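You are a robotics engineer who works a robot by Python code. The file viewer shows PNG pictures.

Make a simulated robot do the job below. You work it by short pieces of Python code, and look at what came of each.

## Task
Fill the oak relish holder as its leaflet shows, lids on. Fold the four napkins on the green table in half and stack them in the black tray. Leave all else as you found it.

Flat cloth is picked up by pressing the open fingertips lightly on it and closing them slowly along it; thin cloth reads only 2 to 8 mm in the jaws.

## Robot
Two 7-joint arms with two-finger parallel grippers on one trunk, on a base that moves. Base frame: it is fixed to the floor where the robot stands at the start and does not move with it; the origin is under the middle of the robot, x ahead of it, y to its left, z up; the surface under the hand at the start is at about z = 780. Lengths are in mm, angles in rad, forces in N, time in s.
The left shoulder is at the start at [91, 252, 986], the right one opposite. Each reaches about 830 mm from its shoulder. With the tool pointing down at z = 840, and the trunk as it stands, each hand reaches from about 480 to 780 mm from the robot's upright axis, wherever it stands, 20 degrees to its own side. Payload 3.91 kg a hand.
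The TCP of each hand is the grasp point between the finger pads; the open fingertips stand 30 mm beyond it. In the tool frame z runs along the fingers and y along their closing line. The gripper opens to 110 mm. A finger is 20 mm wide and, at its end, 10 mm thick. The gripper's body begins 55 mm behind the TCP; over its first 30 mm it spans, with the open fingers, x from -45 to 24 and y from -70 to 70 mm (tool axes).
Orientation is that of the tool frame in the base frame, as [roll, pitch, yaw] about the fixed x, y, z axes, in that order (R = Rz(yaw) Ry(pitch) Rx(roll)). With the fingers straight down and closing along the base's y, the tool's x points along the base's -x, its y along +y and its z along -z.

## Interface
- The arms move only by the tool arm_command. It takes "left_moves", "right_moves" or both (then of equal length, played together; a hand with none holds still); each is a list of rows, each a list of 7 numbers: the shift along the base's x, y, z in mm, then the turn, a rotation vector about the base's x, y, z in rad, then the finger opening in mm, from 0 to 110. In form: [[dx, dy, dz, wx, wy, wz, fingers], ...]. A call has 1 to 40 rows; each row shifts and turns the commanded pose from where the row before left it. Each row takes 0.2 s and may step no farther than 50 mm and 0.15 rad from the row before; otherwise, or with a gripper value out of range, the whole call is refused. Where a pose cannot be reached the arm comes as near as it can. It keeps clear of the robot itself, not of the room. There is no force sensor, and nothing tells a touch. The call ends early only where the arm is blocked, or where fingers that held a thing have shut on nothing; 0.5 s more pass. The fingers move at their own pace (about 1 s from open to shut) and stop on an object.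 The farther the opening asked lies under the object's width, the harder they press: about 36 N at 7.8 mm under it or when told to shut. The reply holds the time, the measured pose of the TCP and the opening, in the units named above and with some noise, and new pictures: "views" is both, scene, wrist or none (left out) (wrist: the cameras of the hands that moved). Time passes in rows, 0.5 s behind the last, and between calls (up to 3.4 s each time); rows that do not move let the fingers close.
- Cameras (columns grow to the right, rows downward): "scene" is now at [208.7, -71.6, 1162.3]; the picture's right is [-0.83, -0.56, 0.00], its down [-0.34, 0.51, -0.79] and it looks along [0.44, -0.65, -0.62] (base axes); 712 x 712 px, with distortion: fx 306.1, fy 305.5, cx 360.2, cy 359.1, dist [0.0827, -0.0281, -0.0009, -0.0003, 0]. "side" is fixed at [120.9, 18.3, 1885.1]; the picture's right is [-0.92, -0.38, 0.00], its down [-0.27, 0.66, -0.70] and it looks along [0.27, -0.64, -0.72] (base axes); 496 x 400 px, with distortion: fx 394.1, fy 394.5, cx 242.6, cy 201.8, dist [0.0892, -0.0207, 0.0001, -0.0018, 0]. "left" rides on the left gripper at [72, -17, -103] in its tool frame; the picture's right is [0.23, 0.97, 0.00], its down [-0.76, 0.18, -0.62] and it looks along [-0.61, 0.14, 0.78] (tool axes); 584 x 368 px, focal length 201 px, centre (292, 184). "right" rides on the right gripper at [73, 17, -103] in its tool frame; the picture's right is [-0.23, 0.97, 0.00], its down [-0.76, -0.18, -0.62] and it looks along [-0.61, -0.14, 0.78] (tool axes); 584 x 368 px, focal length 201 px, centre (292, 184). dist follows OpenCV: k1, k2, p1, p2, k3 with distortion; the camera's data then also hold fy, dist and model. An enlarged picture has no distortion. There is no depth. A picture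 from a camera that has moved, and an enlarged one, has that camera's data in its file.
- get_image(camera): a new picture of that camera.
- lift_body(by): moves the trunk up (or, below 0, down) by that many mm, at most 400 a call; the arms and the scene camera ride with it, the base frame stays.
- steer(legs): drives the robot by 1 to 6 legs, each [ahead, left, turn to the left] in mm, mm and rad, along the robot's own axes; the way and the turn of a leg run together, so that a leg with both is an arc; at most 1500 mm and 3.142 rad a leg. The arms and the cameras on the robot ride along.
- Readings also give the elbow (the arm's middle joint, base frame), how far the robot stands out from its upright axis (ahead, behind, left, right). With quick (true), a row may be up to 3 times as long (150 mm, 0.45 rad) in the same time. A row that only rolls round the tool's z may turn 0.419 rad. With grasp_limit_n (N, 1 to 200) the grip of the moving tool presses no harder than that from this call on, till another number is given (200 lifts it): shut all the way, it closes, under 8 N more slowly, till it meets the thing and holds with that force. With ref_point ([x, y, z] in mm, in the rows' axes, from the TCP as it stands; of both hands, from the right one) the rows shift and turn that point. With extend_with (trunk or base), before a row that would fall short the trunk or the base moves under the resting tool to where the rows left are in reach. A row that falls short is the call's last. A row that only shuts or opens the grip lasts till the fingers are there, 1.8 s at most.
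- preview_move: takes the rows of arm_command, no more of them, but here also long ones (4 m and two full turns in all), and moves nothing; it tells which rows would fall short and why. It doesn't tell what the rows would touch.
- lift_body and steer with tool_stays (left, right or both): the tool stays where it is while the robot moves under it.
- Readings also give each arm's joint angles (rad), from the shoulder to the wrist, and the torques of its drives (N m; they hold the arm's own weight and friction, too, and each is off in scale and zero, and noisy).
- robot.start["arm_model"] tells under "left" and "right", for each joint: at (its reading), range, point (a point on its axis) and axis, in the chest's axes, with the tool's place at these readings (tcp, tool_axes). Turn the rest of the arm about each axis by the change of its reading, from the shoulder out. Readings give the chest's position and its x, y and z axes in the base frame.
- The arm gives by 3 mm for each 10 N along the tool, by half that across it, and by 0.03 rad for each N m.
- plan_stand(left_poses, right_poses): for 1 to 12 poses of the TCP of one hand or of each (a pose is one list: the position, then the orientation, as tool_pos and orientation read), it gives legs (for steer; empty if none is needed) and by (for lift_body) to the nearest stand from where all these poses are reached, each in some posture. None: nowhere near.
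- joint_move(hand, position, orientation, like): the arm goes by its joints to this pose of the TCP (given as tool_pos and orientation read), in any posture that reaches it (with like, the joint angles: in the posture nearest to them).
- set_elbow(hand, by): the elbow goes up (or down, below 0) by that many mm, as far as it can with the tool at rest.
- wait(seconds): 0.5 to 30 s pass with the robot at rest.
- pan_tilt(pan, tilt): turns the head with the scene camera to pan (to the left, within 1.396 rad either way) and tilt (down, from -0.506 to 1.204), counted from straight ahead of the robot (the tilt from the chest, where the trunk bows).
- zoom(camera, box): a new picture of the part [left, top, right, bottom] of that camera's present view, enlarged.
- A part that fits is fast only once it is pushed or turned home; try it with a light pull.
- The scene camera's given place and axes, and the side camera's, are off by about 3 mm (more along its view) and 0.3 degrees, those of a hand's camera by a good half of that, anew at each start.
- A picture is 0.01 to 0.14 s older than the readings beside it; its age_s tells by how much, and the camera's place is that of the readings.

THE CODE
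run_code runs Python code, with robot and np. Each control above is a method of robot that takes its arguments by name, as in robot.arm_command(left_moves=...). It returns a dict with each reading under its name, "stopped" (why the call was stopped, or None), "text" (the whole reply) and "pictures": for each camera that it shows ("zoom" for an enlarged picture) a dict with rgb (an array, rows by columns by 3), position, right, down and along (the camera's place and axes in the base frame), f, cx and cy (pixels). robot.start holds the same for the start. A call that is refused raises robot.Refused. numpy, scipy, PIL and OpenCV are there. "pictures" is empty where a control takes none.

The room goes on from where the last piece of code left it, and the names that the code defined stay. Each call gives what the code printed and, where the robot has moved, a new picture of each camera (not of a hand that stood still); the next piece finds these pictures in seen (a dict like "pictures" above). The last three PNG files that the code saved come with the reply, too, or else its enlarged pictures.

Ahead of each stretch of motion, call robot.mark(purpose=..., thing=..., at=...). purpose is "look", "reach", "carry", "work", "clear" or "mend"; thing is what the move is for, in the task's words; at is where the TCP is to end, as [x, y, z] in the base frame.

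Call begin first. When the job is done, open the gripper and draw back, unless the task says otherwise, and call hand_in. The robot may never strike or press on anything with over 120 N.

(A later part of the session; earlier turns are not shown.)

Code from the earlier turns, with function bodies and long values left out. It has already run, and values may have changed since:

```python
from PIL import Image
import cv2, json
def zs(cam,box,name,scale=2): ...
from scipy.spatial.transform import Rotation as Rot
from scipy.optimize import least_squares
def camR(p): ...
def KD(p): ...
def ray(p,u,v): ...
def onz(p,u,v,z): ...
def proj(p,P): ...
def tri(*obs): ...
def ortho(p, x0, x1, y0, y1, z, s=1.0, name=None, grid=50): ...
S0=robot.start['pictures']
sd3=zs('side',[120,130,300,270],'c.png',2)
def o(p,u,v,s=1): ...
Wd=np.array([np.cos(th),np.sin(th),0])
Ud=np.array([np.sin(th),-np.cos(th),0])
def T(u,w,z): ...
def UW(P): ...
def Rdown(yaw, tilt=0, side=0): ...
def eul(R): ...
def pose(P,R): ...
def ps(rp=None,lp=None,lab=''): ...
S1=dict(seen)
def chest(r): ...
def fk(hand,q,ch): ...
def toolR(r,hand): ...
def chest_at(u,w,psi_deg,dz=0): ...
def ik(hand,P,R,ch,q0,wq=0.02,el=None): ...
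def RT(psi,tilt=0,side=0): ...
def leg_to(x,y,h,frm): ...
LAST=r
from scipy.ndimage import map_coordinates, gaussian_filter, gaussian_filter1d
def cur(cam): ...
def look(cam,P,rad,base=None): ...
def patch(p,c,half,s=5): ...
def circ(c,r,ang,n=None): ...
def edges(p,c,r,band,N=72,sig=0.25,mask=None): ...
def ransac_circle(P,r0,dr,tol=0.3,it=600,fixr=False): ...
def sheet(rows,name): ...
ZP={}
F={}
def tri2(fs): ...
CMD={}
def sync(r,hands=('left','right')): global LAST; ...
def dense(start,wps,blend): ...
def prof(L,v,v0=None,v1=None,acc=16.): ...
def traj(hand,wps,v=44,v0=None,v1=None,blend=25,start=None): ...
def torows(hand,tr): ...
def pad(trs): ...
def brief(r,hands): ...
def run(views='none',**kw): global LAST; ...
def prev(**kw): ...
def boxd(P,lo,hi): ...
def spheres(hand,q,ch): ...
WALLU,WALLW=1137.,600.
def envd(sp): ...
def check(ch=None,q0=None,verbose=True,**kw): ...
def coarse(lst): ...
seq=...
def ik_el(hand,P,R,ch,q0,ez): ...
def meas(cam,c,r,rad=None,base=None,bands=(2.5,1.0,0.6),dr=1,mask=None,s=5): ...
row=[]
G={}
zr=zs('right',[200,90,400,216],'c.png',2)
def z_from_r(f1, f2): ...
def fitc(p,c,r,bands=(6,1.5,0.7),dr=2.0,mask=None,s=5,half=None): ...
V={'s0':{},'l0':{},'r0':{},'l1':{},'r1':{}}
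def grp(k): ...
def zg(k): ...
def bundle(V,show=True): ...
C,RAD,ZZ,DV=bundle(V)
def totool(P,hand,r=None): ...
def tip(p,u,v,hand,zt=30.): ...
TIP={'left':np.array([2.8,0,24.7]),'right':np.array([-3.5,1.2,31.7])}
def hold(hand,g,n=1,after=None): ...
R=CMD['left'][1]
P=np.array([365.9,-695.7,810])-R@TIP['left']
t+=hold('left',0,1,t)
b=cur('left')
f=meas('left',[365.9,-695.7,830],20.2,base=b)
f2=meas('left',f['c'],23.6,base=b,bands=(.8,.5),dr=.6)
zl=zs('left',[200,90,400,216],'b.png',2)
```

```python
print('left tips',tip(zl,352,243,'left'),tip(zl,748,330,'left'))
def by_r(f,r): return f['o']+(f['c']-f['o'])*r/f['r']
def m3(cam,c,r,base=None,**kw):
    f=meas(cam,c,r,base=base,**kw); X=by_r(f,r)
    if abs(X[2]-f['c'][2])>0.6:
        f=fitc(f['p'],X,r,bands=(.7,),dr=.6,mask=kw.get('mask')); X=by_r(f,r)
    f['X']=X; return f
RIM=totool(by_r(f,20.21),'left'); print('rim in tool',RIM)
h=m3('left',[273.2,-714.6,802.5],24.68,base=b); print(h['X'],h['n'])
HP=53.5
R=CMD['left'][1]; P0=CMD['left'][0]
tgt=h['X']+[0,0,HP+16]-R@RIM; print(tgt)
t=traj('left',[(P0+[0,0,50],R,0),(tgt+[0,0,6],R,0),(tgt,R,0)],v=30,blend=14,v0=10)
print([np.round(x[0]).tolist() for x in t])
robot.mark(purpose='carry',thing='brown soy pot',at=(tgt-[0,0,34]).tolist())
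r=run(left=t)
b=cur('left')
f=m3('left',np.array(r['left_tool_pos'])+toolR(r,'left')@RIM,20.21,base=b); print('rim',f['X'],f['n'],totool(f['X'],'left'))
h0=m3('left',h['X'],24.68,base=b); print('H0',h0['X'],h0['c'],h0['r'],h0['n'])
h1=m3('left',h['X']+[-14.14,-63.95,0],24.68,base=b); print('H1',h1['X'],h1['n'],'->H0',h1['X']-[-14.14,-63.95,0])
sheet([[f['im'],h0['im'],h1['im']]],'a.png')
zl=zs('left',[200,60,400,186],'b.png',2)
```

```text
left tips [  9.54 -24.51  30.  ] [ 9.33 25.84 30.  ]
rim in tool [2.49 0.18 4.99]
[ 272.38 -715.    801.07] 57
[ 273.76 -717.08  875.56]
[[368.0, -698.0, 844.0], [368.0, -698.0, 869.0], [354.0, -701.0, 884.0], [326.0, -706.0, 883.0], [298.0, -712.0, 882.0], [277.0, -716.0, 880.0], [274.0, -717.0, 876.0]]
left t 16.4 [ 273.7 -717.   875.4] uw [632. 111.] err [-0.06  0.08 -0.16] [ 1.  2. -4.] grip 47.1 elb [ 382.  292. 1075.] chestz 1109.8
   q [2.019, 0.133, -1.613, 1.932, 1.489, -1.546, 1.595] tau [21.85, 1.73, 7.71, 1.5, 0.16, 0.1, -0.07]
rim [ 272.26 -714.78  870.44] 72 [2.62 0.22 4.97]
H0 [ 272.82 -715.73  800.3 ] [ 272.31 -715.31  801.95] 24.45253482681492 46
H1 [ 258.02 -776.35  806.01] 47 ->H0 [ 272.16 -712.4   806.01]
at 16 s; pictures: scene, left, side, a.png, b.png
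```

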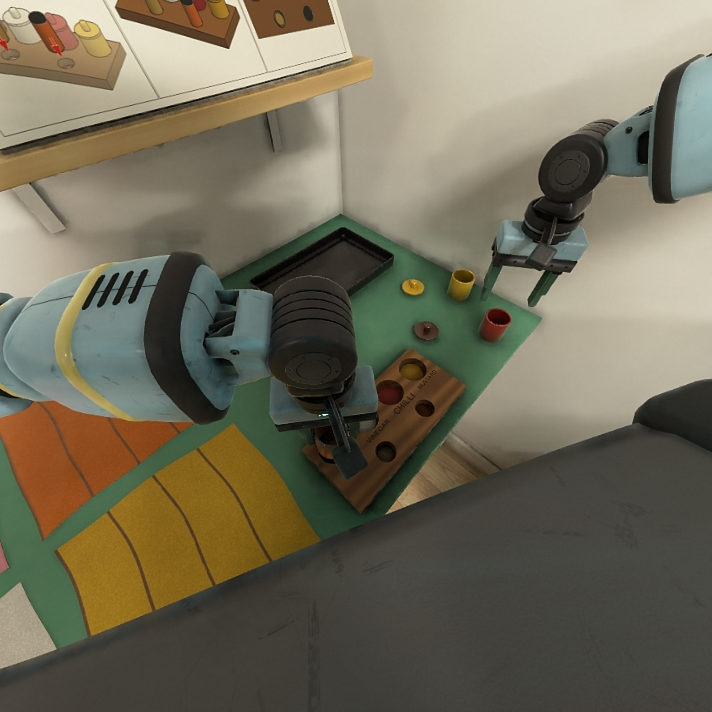

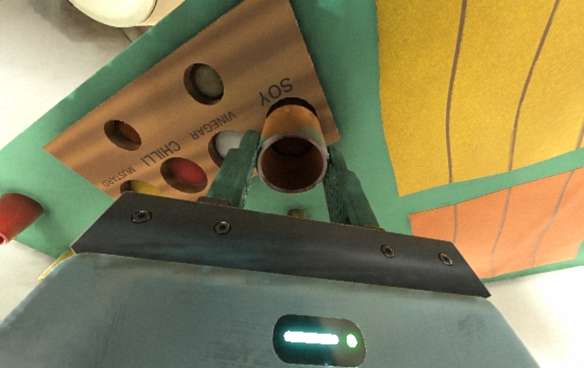

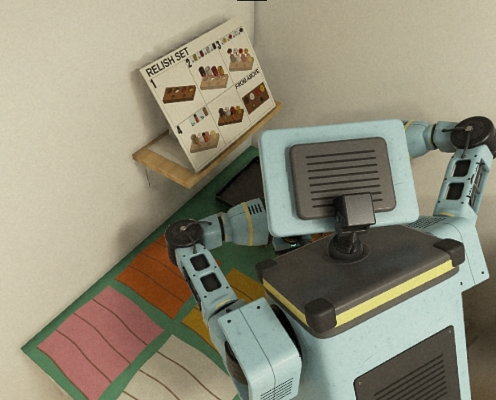

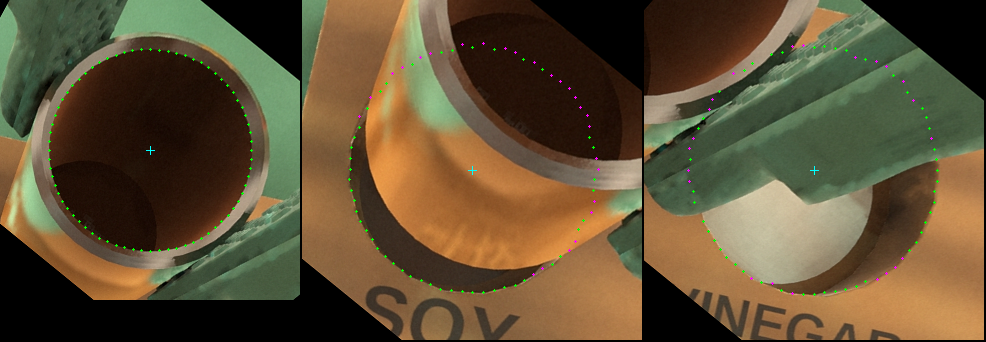

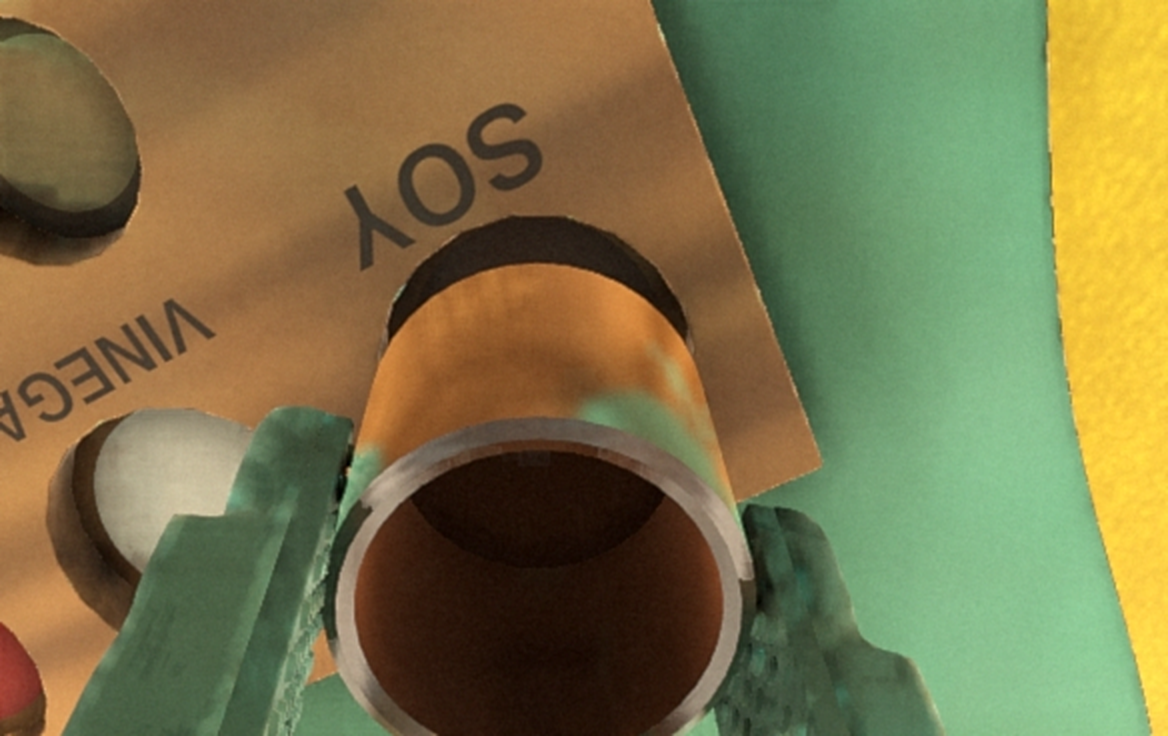

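```python
TIP={'left':np.array([2.2,0.1,25.8]),'right':np.array([-4.3,0.9,33.2])}
HOLD={k:(np.array([*C[k],ZZ['H']]),RAD[grp(k)]) for k in ('H0','H1','H2','H3','h0','h1')}
PLACED={}   # key -> (radius, height over holder top)
def visible(P,hand,o_,held=None,statics=()):
    P=np.atleast_2d(P); ts=np.linspace(0.15,0.995,170)[None,:,None]; S=o_+(P[:,None,:]-o_)*ts
    Q=totool(S,hand)-(TIP[hand]-[0,0,30]); g=LAST[hand+'_grip_width']/2; ay=abs(Q[...,1])
    occ=(abs(Q[...,0])<13)&(ay>g-1.5)&(ay<g+np.where(Q[...,2]>5,13,19))&(Q[...,2]<32)&(Q[...,2]>-60)
    occ|=(Q[...,0]<27)&(Q[...,0]>-47)&(ay<75)&(Q[...,2]<-38)
    for c,rad,hh in list(statics)+list(held or []):
        occ|=(np.linalg.norm(S[...,:2]-c[:2],axis=-1)<rad+0.8)&(S[...,2]<c[2]+1)&(S[...,2]>c[2]-hh-0.5)
    return ~occ.any(1)
def fit_model(hand,model,t0,held=None,statics=(),bands=(2.5,1.0,0.5),name='a.png',sig_rot=6.,rot0=None):
    base=cur(hand); H,W=base['rgb'].shape[:2]; o_=np.array(base['position']); c0=np.mean([m[0] for m in model.values()],0)
    x=np.r_[t0,np.zeros(3) if rot0 is None else rot0]; xr=x[3:].copy()
    def tf(P,x): return (P-c0)@Rot.from_rotvec(x[3:]/1000).as_matrix().T+c0+x[:3]
    pics={}
    def mk(c,rad,p,x):
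        st=[(tf(s[0],x),s[1],s[2]) for s in statics if np.linalg.norm(s[0][:2]-tf0(c,x)[:2])>5]
        def m(ang):
            P=circ(c,np.full(len(ang),rad),ang); uv=proj(base,P)
            return visible(P,hand,o_,held,st)&(uv[:,0]>2)&(uv[:,0]<W-2)&(uv[:,1]>2)&(uv[:,1]<H-2)
        return m
    def tf0(P,x): return (P-c0-x[:3])@Rot.from_rotvec(x[3:]/1000).as_matrix()+c0
    for k,(c,rad) in model.items():
        cc=tf(c,x)
        if mk(cc,rad,base,x)(np.arange(72)*np.pi/36).sum()>=12: pics[k]=look(hand,cc,rad+7,base)
    for bnd in bands:
        obs={}
        for k,p in pics.items():
            cc=tf(model[k][0],x); P,g=edges(p,cc,model[k][1],bnd,mask=mk(cc,model[k][1],p,x))
            if len(P): obs[k]=(np.array(p['position']),P-p['position'])
        def res(x,split=False):
            Rm=Rot.from_rotvec(x[3:]/1000).as_matrix(); e={}
            for k,(oo,D) in obs.items():
                c,rad=model[k]; om=tf0(oo,x); d=D@Rm; P=om+d*((c[2]-om[2])/d[:,2])[:,None]
                e[k]=np.linalg.norm(P[:,:2]-c[:2],axis=1)-rad
            if split: return e
            return np.concatenate(list(e.values())+[np.repeat((x[3:]-xr)/sig_rot*0.1,8)])
        for fs in (bnd/2,0.2): x=least_squares(res,x,loss='cauchy',f_scale=fs).x
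    e=res(x,True); row=[]
    for k,(oo,D) in obs.items():
        cc=tf(model[k][0],x); half=int(model[k][1]+6); s=4; im=patch(pics[k],cc,half,s).copy()
        for q,ee in zip(oo+D*((cc[2]-oo[2])/D[:,2])[:,None],e[k]):
            cv2.circle(im,(int(round((cc[1]+half-q[1])*s)),int(round((cc[0]+half-q[0])*s))),1,(0,255,0) if abs(ee)<.3 else (255,0,255),-1)
        row.append(im)
    if name: sheet([row],name)
    print('fit t',x[:3],'rot mrad',x[3:],{k:f'{int((abs(v)<.3).sum())}/{len(v)}' for k,v in e.items()})
    n=Rot.from_rotvec(x[3:]/1000).as_matrix()[:,2]
    return {k:tf(m[0],x) for k,m in model.items()},n,x
pos,n,xf=fit_model('left',HOLD,[-1.2,6,-1],held=[(f['X'],23.8,HP)],rot0=np.array([6.6,-1.7,-5.]))
print(pos['H0'],n*1000,'rim',f['X'])
def corr(top,target,n): 
    d=top-target; lat=d-(d@n)*n; print('height over target',round(d@n,2),'lateral',lat); return -lat,d@n
dl,hh=corr(f['X'],pos['H0'],n)
# well depth from the floor circle seen earlier
fb=F['left','H0']; print('well depth',(fb['o'][2]-803)*(24.62/fb['r']-1))
```

```text
fit t [-1.91  5.76 -0.9 ] rot mrad [ 4.45 -1.07 -5.65] {'H0': '27/29', 'H1': '19/24', 'h0': '68/72', 'h1': '45/48'}
[ 272.5  -715.4   802.15] [ -1.09  -4.45 999.99] rim [ 272.26 -714.78  870.44]
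height over target 68.28 lateral [-0.16  0.92  0.  ]
well depth 14.520434469732294
at 16 s; pictures: a.png
```

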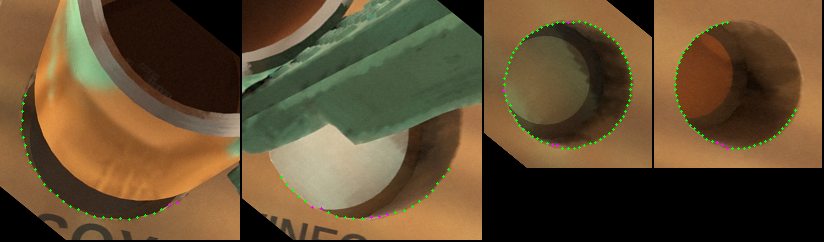

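```python
def insert_traj(hand,dl,n,gap,depth,over,g=0,step=6.):
    P0,R,_=CMD[hand]; out=[]
    d1=max(gap-6,0); out.append((P0+dl-n*d1*0.7,R,g)); out.append((P0+dl-n*(gap-3),R,g))
    tot=3+depth+over; k=int(np.ceil(tot/step))
    for i in range(1,k+1): out.append((P0+dl-n*(gap-3+tot*i/k),R,g))
    return out
robot.mark(purpose='carry',thing='brown soy pot',at=(CMD['left'][0]+dl-n*(hh-HP+14.5)).tolist())
r=run(left=insert_traj('left',dl,n,hh-HP,14.5,2.5))
f=m3('left',np.array(r['left_tool_pos'])+toolR(r,'left')@RIM,20.21); print('rim',f['X'],f['n'],totool(f['X'],'left'))
pos,n,xf=fit_model('left',HOLD,xf[:3],held=[(f['X'],23.8,HP)],rot0=xf[3:])
corr(f['X'],pos['H0'],n)
zl=zs('left',[200,60,400,186],'b.png',2)
```

```text
left t 17.9 [ 273.9 -717.5  844.1] uw [632. 111.] err [-0.06  0.35  0.32] [ 1.  2. -4.] grip 47.1 elb [ 382.  291. 1056.] chestz 1109.8
   q [1.969, 0.131, -1.66, 1.915, 1.422, -1.511, 1.585] tau [22.44, 1.53, 7.89, 1.47, 0.16, 0.1, -0.03]
rim [ 272.4  -715.26  839.21] 72 [2.68 0.18 4.9 ]
fit t [-2.23  5.8  -0.96] rot mrad [ 3.43 -0.95 -5.04] {'H0': '23/25', 'h0': '66/71', 'h1': '23/23'}
height over target 37.22 lateral [0.31 0.2  0.  ]
at 18 s; pictures: scene, left, side, a.png, b.png
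```

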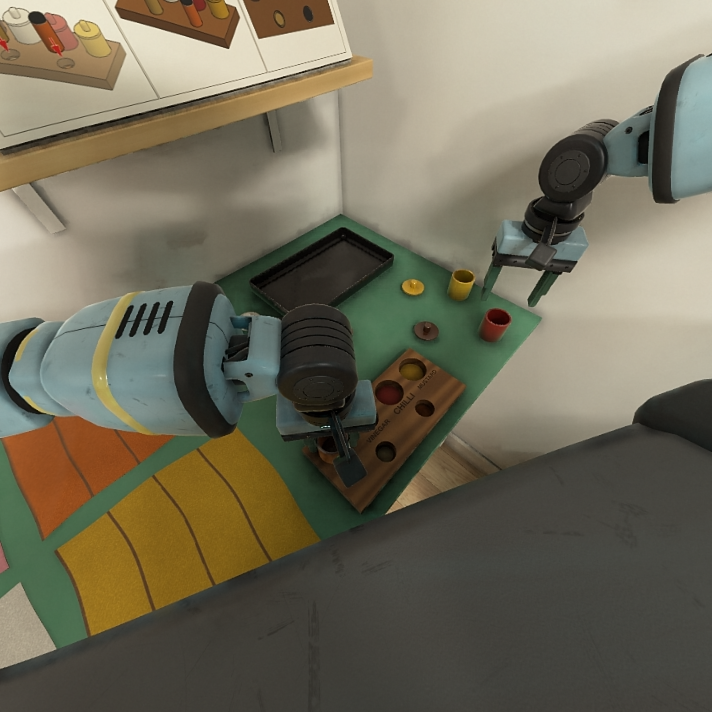

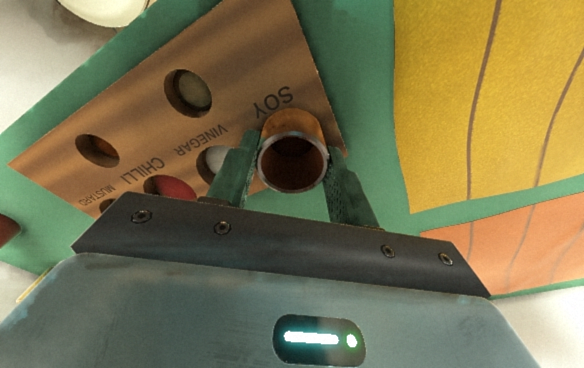

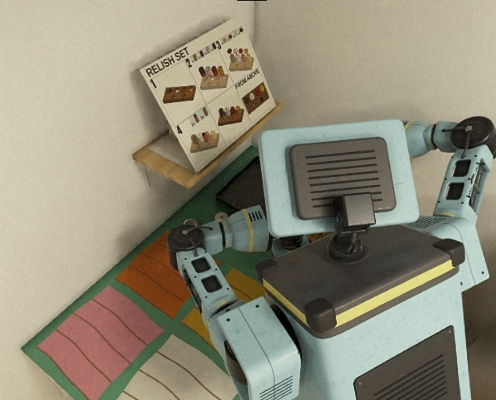

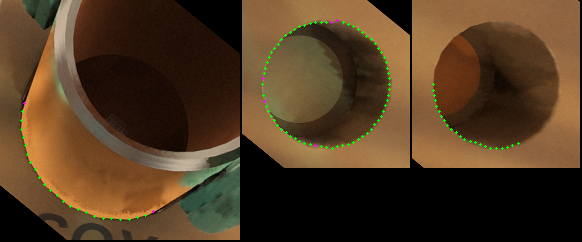

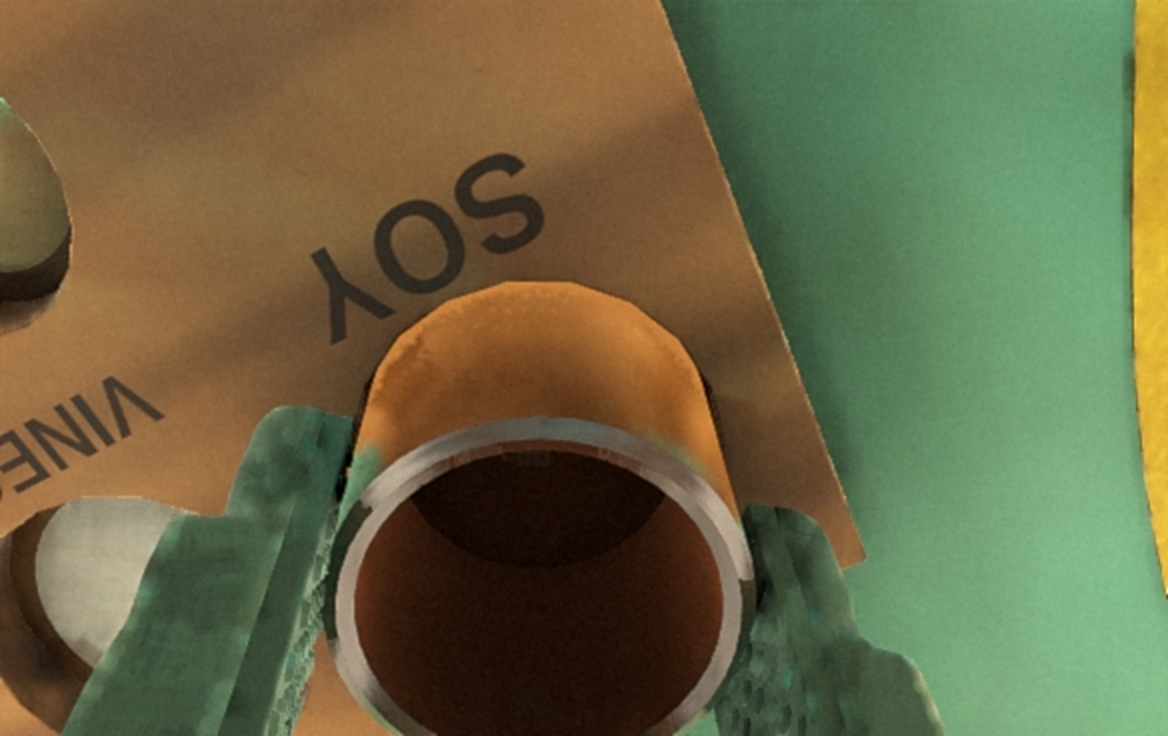

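```python
P0,R,_=CMD['left']
robot.mark(purpose='work',thing='brown soy pot',at=(P0-[0,0,3]).tolist())
r=run(left=[(P0-[0,0,3.],R,0)])
f=m3('left',np.array(r['left_tool_pos'])+toolR(r,'left')@RIM,20.21); print('rim',f['X'],f['n'],totool(f['X'],'left'))
pos,n,xf=fit_model('left',HOLD,xf[:3],held=[(f['X'],23.8,HP)],rot0=xf[3:])
corr(f['X'],pos['H0'],n)
```

```text
left t 18.3 [ 273.9 -717.6  843.2] uw [632. 111.] err [-0.06  0.25  2.42] [ 1.  2. -4.] grip 47.1 elb [ 382.  291. 1056.] chestz 1109.9
   q [1.965, 0.131, -1.662, 1.915, 1.419, -1.51, 1.585] tau [19.28, 1.03, 5.84, 1.01, 0.0, 0.09, -0.03]
rim [ 272.21 -715.29  838.18] 72 [2.85 0.08 5.02]
fit t [-2.31  5.91 -1.09] rot mrad [ 3.58 -1.72 -4.88] {'H0': '25/25', 'h0': '65/71', 'h1': '23/23'}
height over target 36.28 lateral [0.25 0.06 0.  ]
at 18 s; pictures: scene, side, a.png
```

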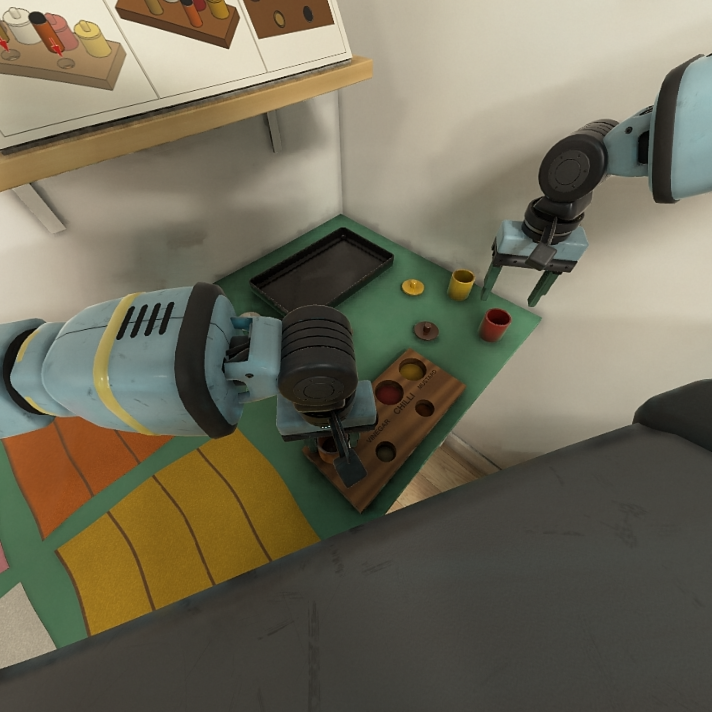

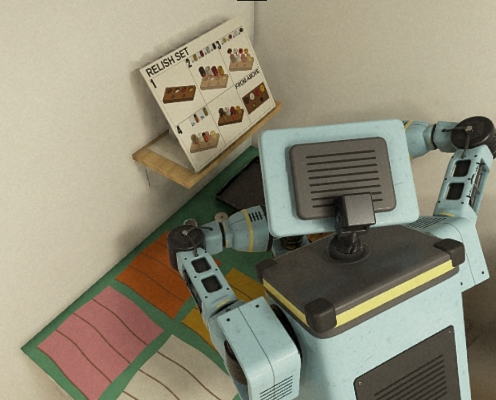

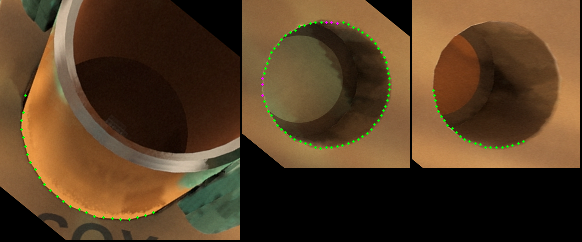

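```python
P0,R,_=CMD['left']
robot.mark(purpose='work',thing='brown soy pot',at=(P0+[0,0,4.5]).tolist())
r=run(left=[(P0-[0,0,4.5],R,0)])
f=m3('left',np.array(r['left_tool_pos'])+toolR(r,'left')@RIM,20.21); print('rim',f['X'],f['n'],totool(f['X'],'left'))
r=run(left=[(P0+[0,0,0],R,0),(P0+[0,0,4.5],R,0)])
f=m3('left',np.array(r['left_tool_pos'])+toolR(r,'left')@RIM,20.21); print('rim',f['X'],f['n'],totool(f['X'],'left'))
pos,n,xf=fit_model('left',HOLD,xf[:3],held=[(f['X'],23.8,HP)],rot0=xf[3:])
corr(f['X'],pos['H0'],n)
```

```text
left t 18.7 [ 273.7 -717.8  842.9] uw [633. 111.] err [-0.26  0.05  6.62] [ 2. -2. -4.] grip 47.1 elb [ 382.  290. 1055.] chestz 1109.9
   q [1.965, 0.127, -1.663, 1.909, 1.419, -1.513, 1.585] tau [15.19, 1.72, 3.58, 1.03, 0.07, 0.41, -0.09]
rim [ 272.1  -715.45  837.97] 72 [2.84 0.16 4.93]
left t 19.6 [ 273.8 -717.7  844.9] uw [633. 111.] err [-0.16  0.15 -0.38] [-1.  4. -4.] grip 47.1 elb [ 382.  290. 1056.] chestz 1109.7
   q [1.967, 0.131, -1.656, 1.915, 1.422, -1.513, 1.585] tau [22.8, 1.57, 8.06, 1.71, 0.26, -0.04, 0.0]
rim [ 272.15 -715.47  840.15] 72 [2.76 0.07 4.76]
fit t [-2.24  6.04 -0.66] rot mrad [ 4.47 -1.88 -4.58] {'H0': '26/28', 'H1': '9/12', 'h0': '66/72', 'h1': '24/24'}
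height over target 37.72 lateral [ 0.15 -0.24 -0.  ]
at 20 s; pictures: scene, side, a.png
```

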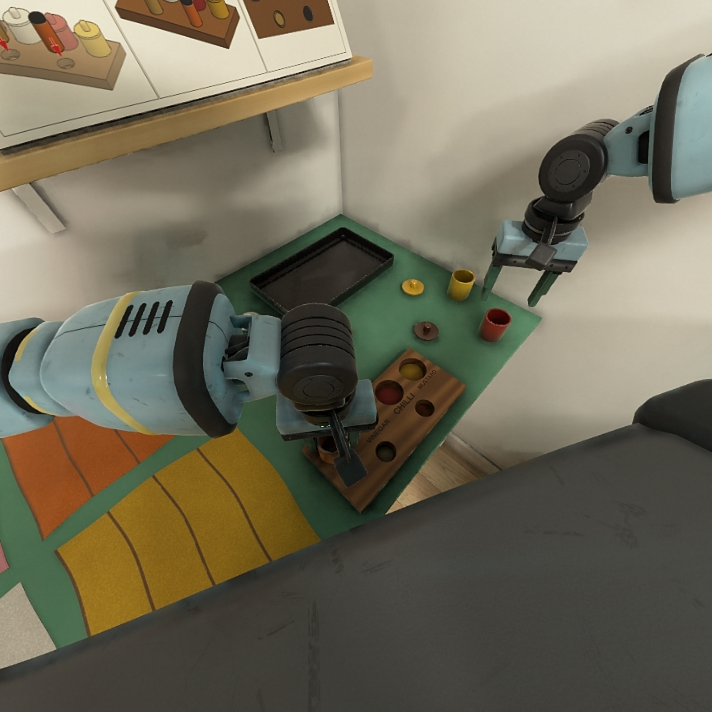

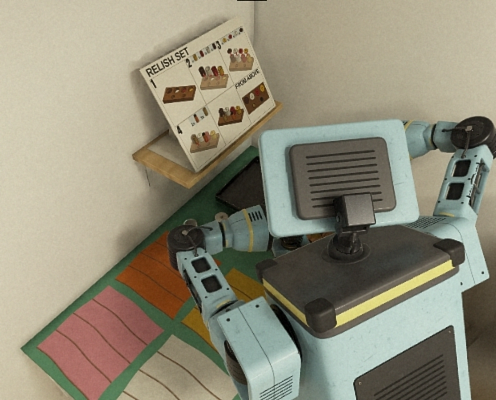

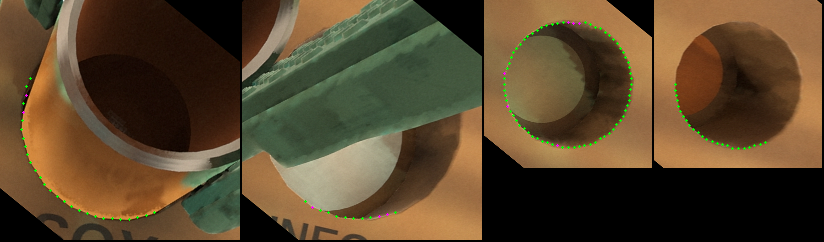

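```python
P_,R_,pts,_=fk('right',robot.start['right_joint angles'],chest(robot.start))
for uv in [(462,42),(418,100),(497,75)]:
    o_,d=ray(S0['scene'],*uv); v=pts[5]-o_; print('wrist radius',np.linalg.norm(v-(v@d)*d))
sc=cur('scene')
za=zs('scene',[300,20,420,140],'a.png',1)
zb=zs('scene',[0,110,130,240],'b.png',1)
Image.fromarray(S1['scene']['rgb'][160:280,280:400]).resize((840,840),Image.BICUBIC).save('c.png')
```

```text
wrist radius 30.687137943557605
wrist radius 33.877842910082116
wrist radius 35.165685606626646
at 20 s; pictures: a.png, b.png, c.png
```

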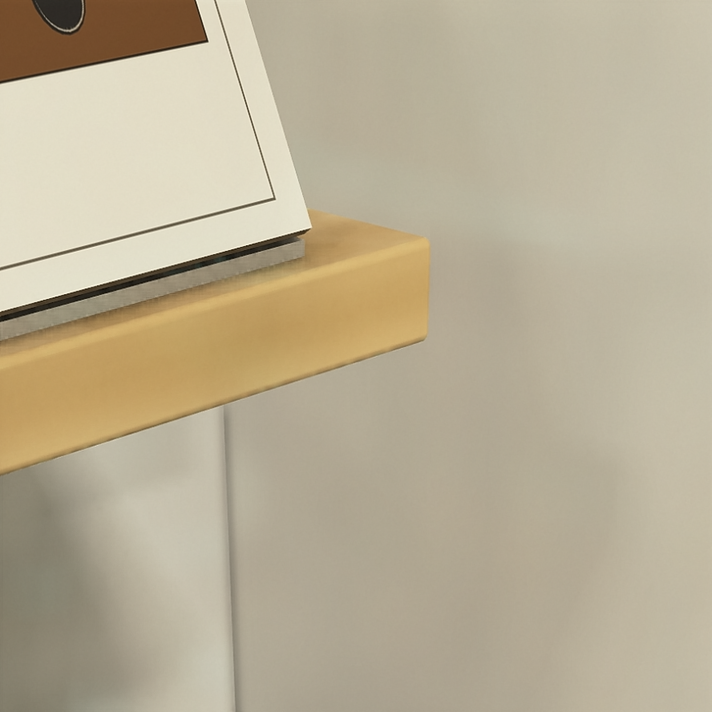

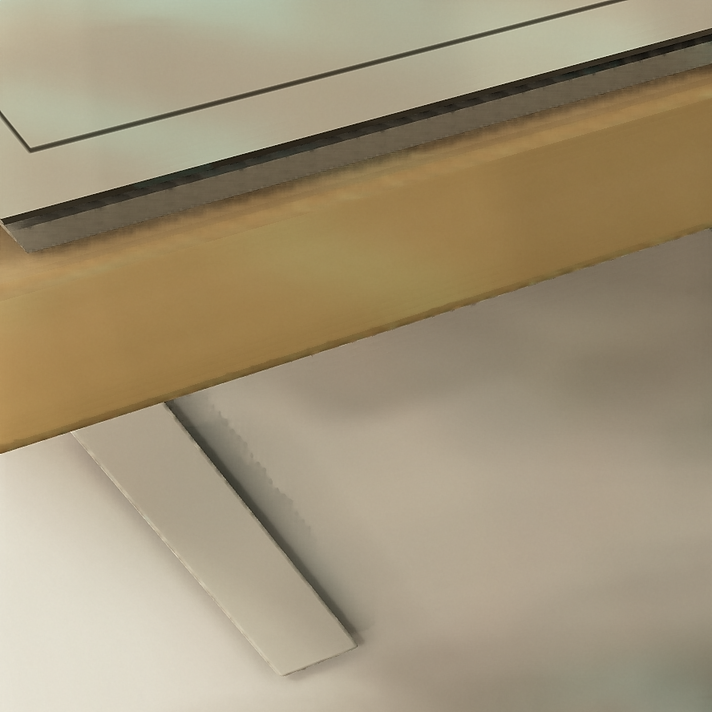

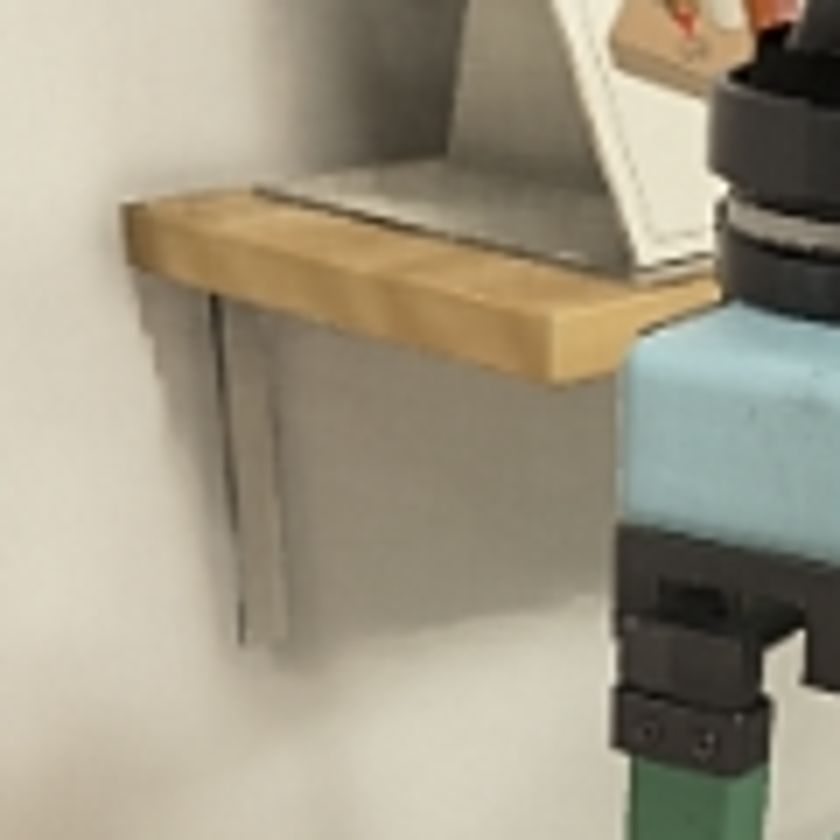

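```python
X,e=tri((S1['scene'],280+555.5/7-.5,160+383.5/7-.5),o(sd3,378,331,2)); print(UW(X),e)
X,e=tri((za,428,339),o(S0['side'],283,108)); print(UW(X),e)
for p,uv in ((za,(428,339)),(za,(0,473)),(zb,(0,452)),(zb,(711,228))):
    o_,d=ray(p,*uv); s_=(383-UW(o_)[1])/(d@Wd); print('underside if w=383',UW(o_+d*s_))
o_,d=ray(zb,320,662); print('bracket',UW(o_+d*(598-UW(o_)[1])/(d@Wd)))
print('corner',UW(onz(sc,342,213,777)),UW(onz(sc,543,319,777)),UW(onz(sc,0,393,777)))
def spheres(hand,q,ch):
    p,R,pts,axs=fk(hand,q,ch); out=[]
    for t in np.linspace(0,1,6): out.append((pts[1]+(pts[3]-pts[1])*t,66,'upper'))
    for t in np.linspace(0,0.72,7): out.append((pts[3]+(pts[5]-pts[3])*t,66,'fore'))
    out.append((pts[5],48,'wrist')); out.append((p-130*R[:,2],42,'flange'))
    for y in(-48,0,48):
        for z in (-70,-95): out.append((p+R@np.array([-10,y,z]),34,'body'))
    out.append((p+R@np.array([85,17 if hand=='right' else -17,-115]),28,'cam'))
    return out
def envd(sp):
    best={}
    for c,r,n in sp:
        x=UW(c)
        for k,d in (('shelf',boxd(x,np.array([508,380,1110]),np.array([1020,620,1140]))),('leaf',boxd(x,np.array([545,385,1140]),np.array([1000,620,1480]))),('rwall',WALLU-x[0]),('bwall',WALLW-x[1]),('table',boxd(x,np.array([0,0,0]),np.array([1137,600,777])))):
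            if k not in best or d-r<best[k][0]: best[k]=(round(float(d-r)),n)
    return best
# white pot in left-hand terms
WP=np.array([*C['wp'],830.])+[-1,4.5,0]
Rw=RT(50,18); hd50=np.sin(np.radians(50))*Ud+np.cos(np.radians(50))*Wd
Pg=WP-[0,0,20]-Rw@TIP['left']; Ph=Pg+[0,0,38]-22*hd50
P0,R,_=CMD['left']
tl=[(P0-[0,0,3],R,0),(P0-[0,0,3],R,66)]
tl+=traj('left',[(P0+[0,0,55],R,66),(T(560,270,905),RT(45,10),68),(Ph-40*hd50+[0,0,14],Rw,68),(Ph,Rw,68)],start=tl[-1],blend=20)
q=check(left=tl); print(Pg,Ph); prev(left=tl)
check(q0=q,left=[(Pg,Rw,68),(Pg+[0,0,20],Rw,68)])
```

```text
[ 511.42  384.17 1119.03] [4.2, 4.2]
[1003.25  371.81 1121.52] [4.9, 4.9]
underside if w=383 [1009.66  383.   1116.23]
underside if w=383 [ 866.09  383.   1117.6 ]
underside if w=383 [ 533.5   383.   1119.62]
underside if w=383 [ 645.42  383.   1118.56]
bracket [554.31 598.   979.56]
corner [1139.78  599.65  777.  ] [1129.04   -1.76  777.  ] [324.2  609.97 777.  ]
clear {('left', 'shelf'): (-8, 'wrist', 11), ('left', 'leaf'): (36, 'wrist', 11)} ikerr {'left': np.float64(0.0)}
   left [ 2.01  0.6  -1.58  1.45  1.36 -1.23  0.5 ] elbow [ 230.  325. 1075.]
[ 640.58 -746.67  835.22] [ 630.32 -727.21  873.22]
preview 15 rows: every row is in reach
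clear {('left', 'shelf'): (16, 'fore', 1), ('left', 'leaf'): (56, 'wrist', 1), ('left', 'bwall'): (61, 'body', 0)} ikerr {'left': np.float64(0.0)}
   left [ 1.98  0.53 -1.58  1.33  1.36 -1.2   0.45] elbow [ 253.  324. 1066.]
at 20 s; pictures: scene, side
```

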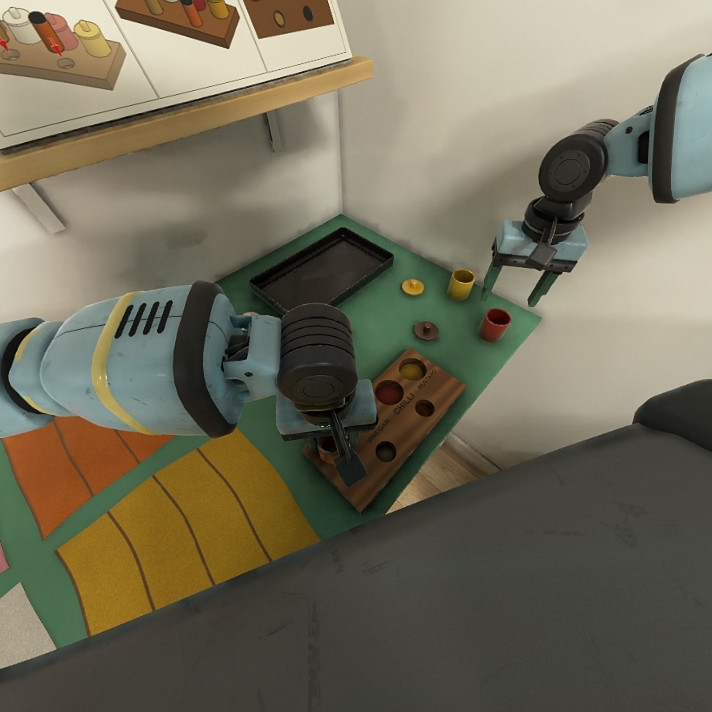

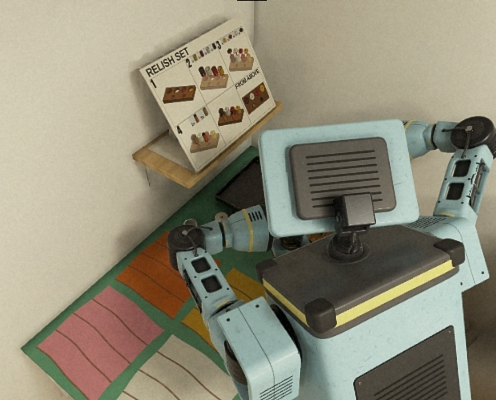

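```python
def envd(sp):
    best={}
    for c,r,n in sp:
        x=UW(c)
        for k,d in (('shelf',boxd(x,np.array([508,380,1114]),np.array([1015,620,1142]))),('leaf',boxd(x,np.array([535,385,1140]),np.array([1000,620,1480]))),('rwall',WALLU-x[0]),('bwall',WALLW-x[1]),('table',boxd(x,np.array([0,0,0]),np.array([1137,600,777])))):
            if k not in best or d-r<best[k][0]: best[k]=(round(float(d-r)),n)
    return best
ST={'bp':[C['H0'],24,839],'wp':[C['wp'],24,830],'rp':[C['rp'],24,830],'yp':[C['yp'],24,830],'tube':[C['tube'],15,833],'shaker':[np.array([553,-735.]),15,842],
    'wl':[np.array([578,-856.]),25,805],'rl':[np.array([399,-928.]),25,805],'bl':[np.array([251,-1021.]),25,805],'yl':[np.array([330,-1125.]),25,805]}
def gpts(hand,p,R,g):
    xs=np.array([-10,0,10.]); out=[]
    for sgn in(-1,1):
        for z in (30,20,10,0,-15,-35):
            for y in (g/2,g/2+(10 if z>5 else 16)):
                out+= [[x,sgn*y,z] for x in xs]
    out+=[[x,y,-50] for x in(-45,-10,24) for y in(-66,-33,0,33,66)]
    out+=[[x,y,z] for x in (65,105) for y in(-38,0,38) for z in(-95,-130)]
    return p+(np.array(out)+TIP[hand]-[0,0,30])@R.T
def objcheck(hand,tr,skip=(),held=None):
    best={}; pr=CMD[hand]
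    for i,cu in enumerate(tr):
        for a in (.33,.66,1):
            p=pr[0]+(cu[0]-pr[0])*a; R=cu[1]; g=max(cu[2],held[3] if held else 0); Pn=gpts(hand,p,R,g)
            if held:
                c=p+R@held[0]; an=np.arange(12)*np.pi/6
                Pn=np.vstack([Pn]+[circ(c-[0,0,dz],np.full(12,held[1]),an) for dz in (held[2],held[2]/2)])
            for k,(c,rad,top) in ST.items():
                if k in skip: continue
                d=np.hypot(np.maximum(np.linalg.norm(Pn[:,:2]-c,axis=1)-rad,0),np.maximum(Pn[:,2]-top,0)).min()
                if k not in best or d<best[k][0]: best[k]=(round(d),i)
            U=np.array([UW(x) for x in Pn])
            for k,lo,hi in (('holder',[600,22,0],[880,148,803]),('tray',[762,342,0],[1075,540,802])):
                if k in skip: continue
                d=boxd(U,np.array(lo),np.array(hi)).min()
                if k not in best or d<best[k][0]: best[k]=(round(d),i)
        pr=cu
    print(hand,'objects',{k:v for k,v in best.items() if v[0]<25})
def hdg(psi): return np.sin(np.radians(psi))*Ud+np.cos(np.radians(psi))*Wd
Rw=RT(55,24); Pg=WP-[0,0,19]-Rw@TIP['left']; Ph=Pg+[0,0,26]-42*hdg(55)
P0,R,_=CMD['left']
tl=[(P0-[0,0,3],R,0),(P0-[0,0,3],R,66)]
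tl+=traj('left',[(P0+[0,0,48],R,66),(T(540,230,890),RT(48,14),68),(T(500,400,868),Rw,68),(Ph,Rw,68)],start=tl[-1],blend=20)
q=check(left=tl); print(UW(Pg),UW(Ph)); objcheck('left',tl)
check(q0=q,left=[(Pg,Rw,68),(Pg+[0,0,15],Rw,68)])
```

```text
clear {('left', 'shelf'): (35, 'wrist', 14), ('left', 'leaf'): (69, 'wrist', 14)} ikerr {'left': np.float64(0.0)}
   left [ 2.    0.73 -1.63  1.62  1.3  -1.08  0.49] elbow [ 189.  322. 1073.]
[580.88 474.5  835.46] [546.48 450.41 861.46]
left objects {'bp': (0, 0), 'shaker': (13, 13), 'holder': (13, 0)}
clear {('left', 'shelf'): (40, 'fore', 1), ('left', 'leaf'): (69, 'wrist', 1), ('left', 'bwall'): (63, 'body', 0)} ikerr {'left': np.float64(0.0)}
   left [ 1.98  0.6  -1.62  1.42  1.33 -1.05  0.41] elbow [ 230.  325. 1065.]
at 20 s; pictures: none, as the robot has not moved
```

```python
robot.mark(purpose='clear',thing='brown soy pot',at=(P0-[0,0,3]).tolist())
r=run(left=tl[:2])
robot.mark(purpose='reach',thing='white vinegar pot',at=Ph.tolist())
r=run(left=tl[2:])
f=m3('left',WP,20.21,bands=(3.0,1,.6)); print(f['X'],f['n']); sheet([[f['im']]],'a.png')
prev(right=seq)
```

```text
left t 20.3 [ 273.8 -717.7  842.4] uw [633. 111.] err [-0.16  0.15  0.12] [-1.  4. -4.] grip 66.0 elb [ 381.  290. 1054.] chestz 1109.7
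   q [1.962, 0.131, -1.66, 1.915, 1.417, -1.511, 1.585] tau [22.17, 1.03, 7.4, 1.44, 0.23, 0.05, -0.01]
left t 23.3 [ 624.8 -705.2  861.9] uw [546. 451.] err [1.05 0.12 0.44] [ 2. -4.  0.] grip 66.0 elb [ 189.  323. 1075.] chestz 1109.5
   q [2.005, 0.728, -1.639, 1.618, 1.304, -1.075, 0.49] tau [25.19, 2.36, 8.09, 1.44, 0.01, 0.36, -0.01]
[ 638.37 -740.82  834.23] 53
preview 19 rows: right hand would fall short: row 15, 16, 17, 18, 19 (row 15: joint 2 at its end (1 is at the shoulder); short by 77.0 mm and 0.0 rad; another posture of the arm reaches the last pose; with extend_with the robot looks for a place from which the rows are in reach)
at 23 s; pictures: scene, left, side, a.png
```

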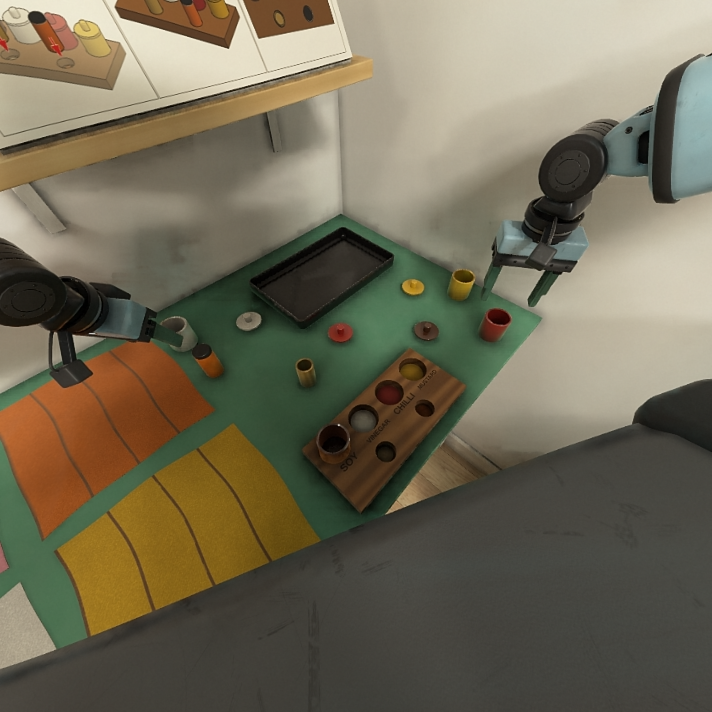

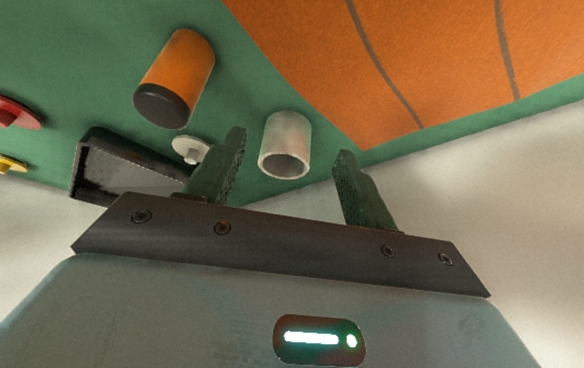

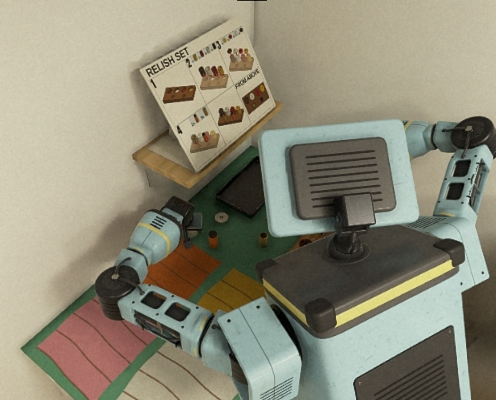

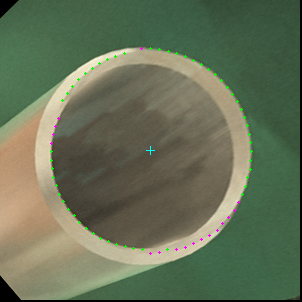

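```python
def hough(p,c,rs,rng=8,dsc=0.04,s=4,mask=None):
    rs=np.atleast_1d(rs); half=int(max(rs)*(1+dsc)+rng+3); im=np.sqrt(patch(p,c,half,s).astype(float)+10)
    gy=np.stack([gaussian_filter(im[...,k],1.3,order=(1,0)) for k in range(3)],-1); gx=np.stack([gaussian_filter(im[...,k],1.3,order=(0,1)) for k in range(3)],-1)
    ang=np.arange(48)*np.pi/24; m=int(rng*s); best=(-1,)
    if mask is not None: ang=ang[mask(ang)]
    Gs=[np.sqrt(np.minimum(np.linalg.norm(gy*np.cos(a)+gx*np.sin(a),axis=2),0.35)) for a in ang]
    for k in np.arange(1-dsc,1+dsc+1e-6,0.01):
        acc=0
        for r_ in rs:
            for a,G_ in zip(ang,Gs):
                i=int(round(half*s-r_*k*np.cos(a)*s)); j=int(round(half*s-r_*k*np.sin(a)*s)); acc=acc+G_[i-m:i+m+1,j-m:j+m+1]
        i,j=np.unravel_index(acc.argmax(),acc.shape)
        if acc[i,j]>best[0]: best=(acc[i,j],k,np.array([c[0]-(i-m)/s,c[1]-(j-m)/s,c[2]]))
    _,k,cc=best; o_=np.array(p['position']); return o_+(cc-o_)/k
def fit3(p,X,rad,n=None,bands=(1.0,0.6),mask=None,s=5):
    n=np.array([0,0,1.]) if n is None else np.array(n); o_=np.array(p['position']); X=np.array(X,float)
    for bnd in bands:
        P,g=edges(p,X,rad,bnd,mask=mask); D=P-o_
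        def res(X): Q=o_+D*(((X-o_)@n)/(D@n))[:,None]; return np.linalg.norm(Q-X,axis=1)-rad
        X=least_squares(res,X,loss='cauchy',f_scale=0.15).x
    e=res(X); half=int(rad+8); im=patch(p,X,half,s).copy()
    for q,ee in zip(o_+D*((X[2]-o_[2])/D[:,2])[:,None],e):
        cv2.circle(im,(int(round((X[1]+half-q[1])*s)),int(round((X[0]+half-q[0])*s))),1,(0,255,0) if abs(ee)<.3 else (255,0,255),-1)
    return dict(X=X,n=f'{int((abs(e)<.3).sum())}/{len(e)}',im=im,p=p)
def rim(cam,c,n=None,rng=6,rs=(20.21,),mask=None,dsc=0.04):
    c=np.array(c,float); p=look(cam,c,max(rs)+rng+5); X=hough(p,c,rs,rng,dsc=dsc,mask=mask) if rng else c
    return fit3(p,X,rs[0],n,mask=mask)
f=rim('left',WP); print(f['X'],f['n']); f1=rim('right',[139,-1089.5,830]); print(f1['X'],f1['n'])
sheet([[f['im'],f1['im']]],'a.png')
```

```text
[ 638.24 -740.68  834.34] 54/72
[  138.92 -1089.32   830.34] 72/72
at 23 s; pictures: a.png
```

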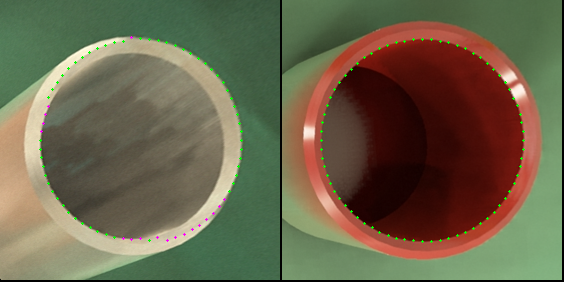

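```python
f=rim('left',WP,rs=(20.21,23.6),dsc=0.02); print(f['X'],f['n'],WP); f1=rim('right',[139,-1089.5,830],rs=(20.21,23.6),dsc=0.02); print(f1['X'],f1['n'])
sheet([[f['im'],f1['im']]],'a.png')
```

```text
[ 643.99 -751.54  825.29] 72/72 [ 643.41 -751.82  830.  ]
[  138.92 -1089.35   830.23] 72/72
at 23 s; pictures: a.png
```

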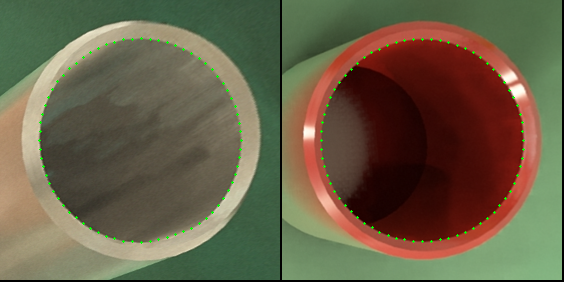

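```python
WPl=f['X'].copy()
robot.mark(purpose='reach',thing='red chilli pot',at=CMD['right'][0].tolist())
r=robot.set_elbow(hand='right',by=-190); LAST=r; brief(r,['right']); print(r['stopped'])
f1=rim('right',[139,-1089.5,830],rs=(20.21,23.6),dsc=0.03); print(f1['X'],f1['n'])
sheet([[f1['im']]],'a.png')
prev(right=seq)
```

```text
right t 25.8 [  138.  -1086.9   905. ] uw [1022.   56.] err [-0.5  0.1  0. ] [-0.  4. -1.] grip 69.1 elb [1015. -251. 1092.] chestz 1108.5
   q [-1.105, 1.96, 1.63, 1.752, 1.552, -1.587, 1.124] tau [14.59, -0.49, 7.71, 0.35, 0.08, 0.14, -0.01]
None
[  137.33 -1090.05   830.35] 72/72
preview 19 rows: right hand would fall short: row 15, 16, 17, 18, 19 (row 15: joint 2 at its end (1 is at the shoulder); short by 77.0 mm and 0.0 rad; another posture of the arm reaches the last pose; with extend_with the robot looks for a place from which the rows are in reach)
at 26 s; pictures: scene, side, a.png
```

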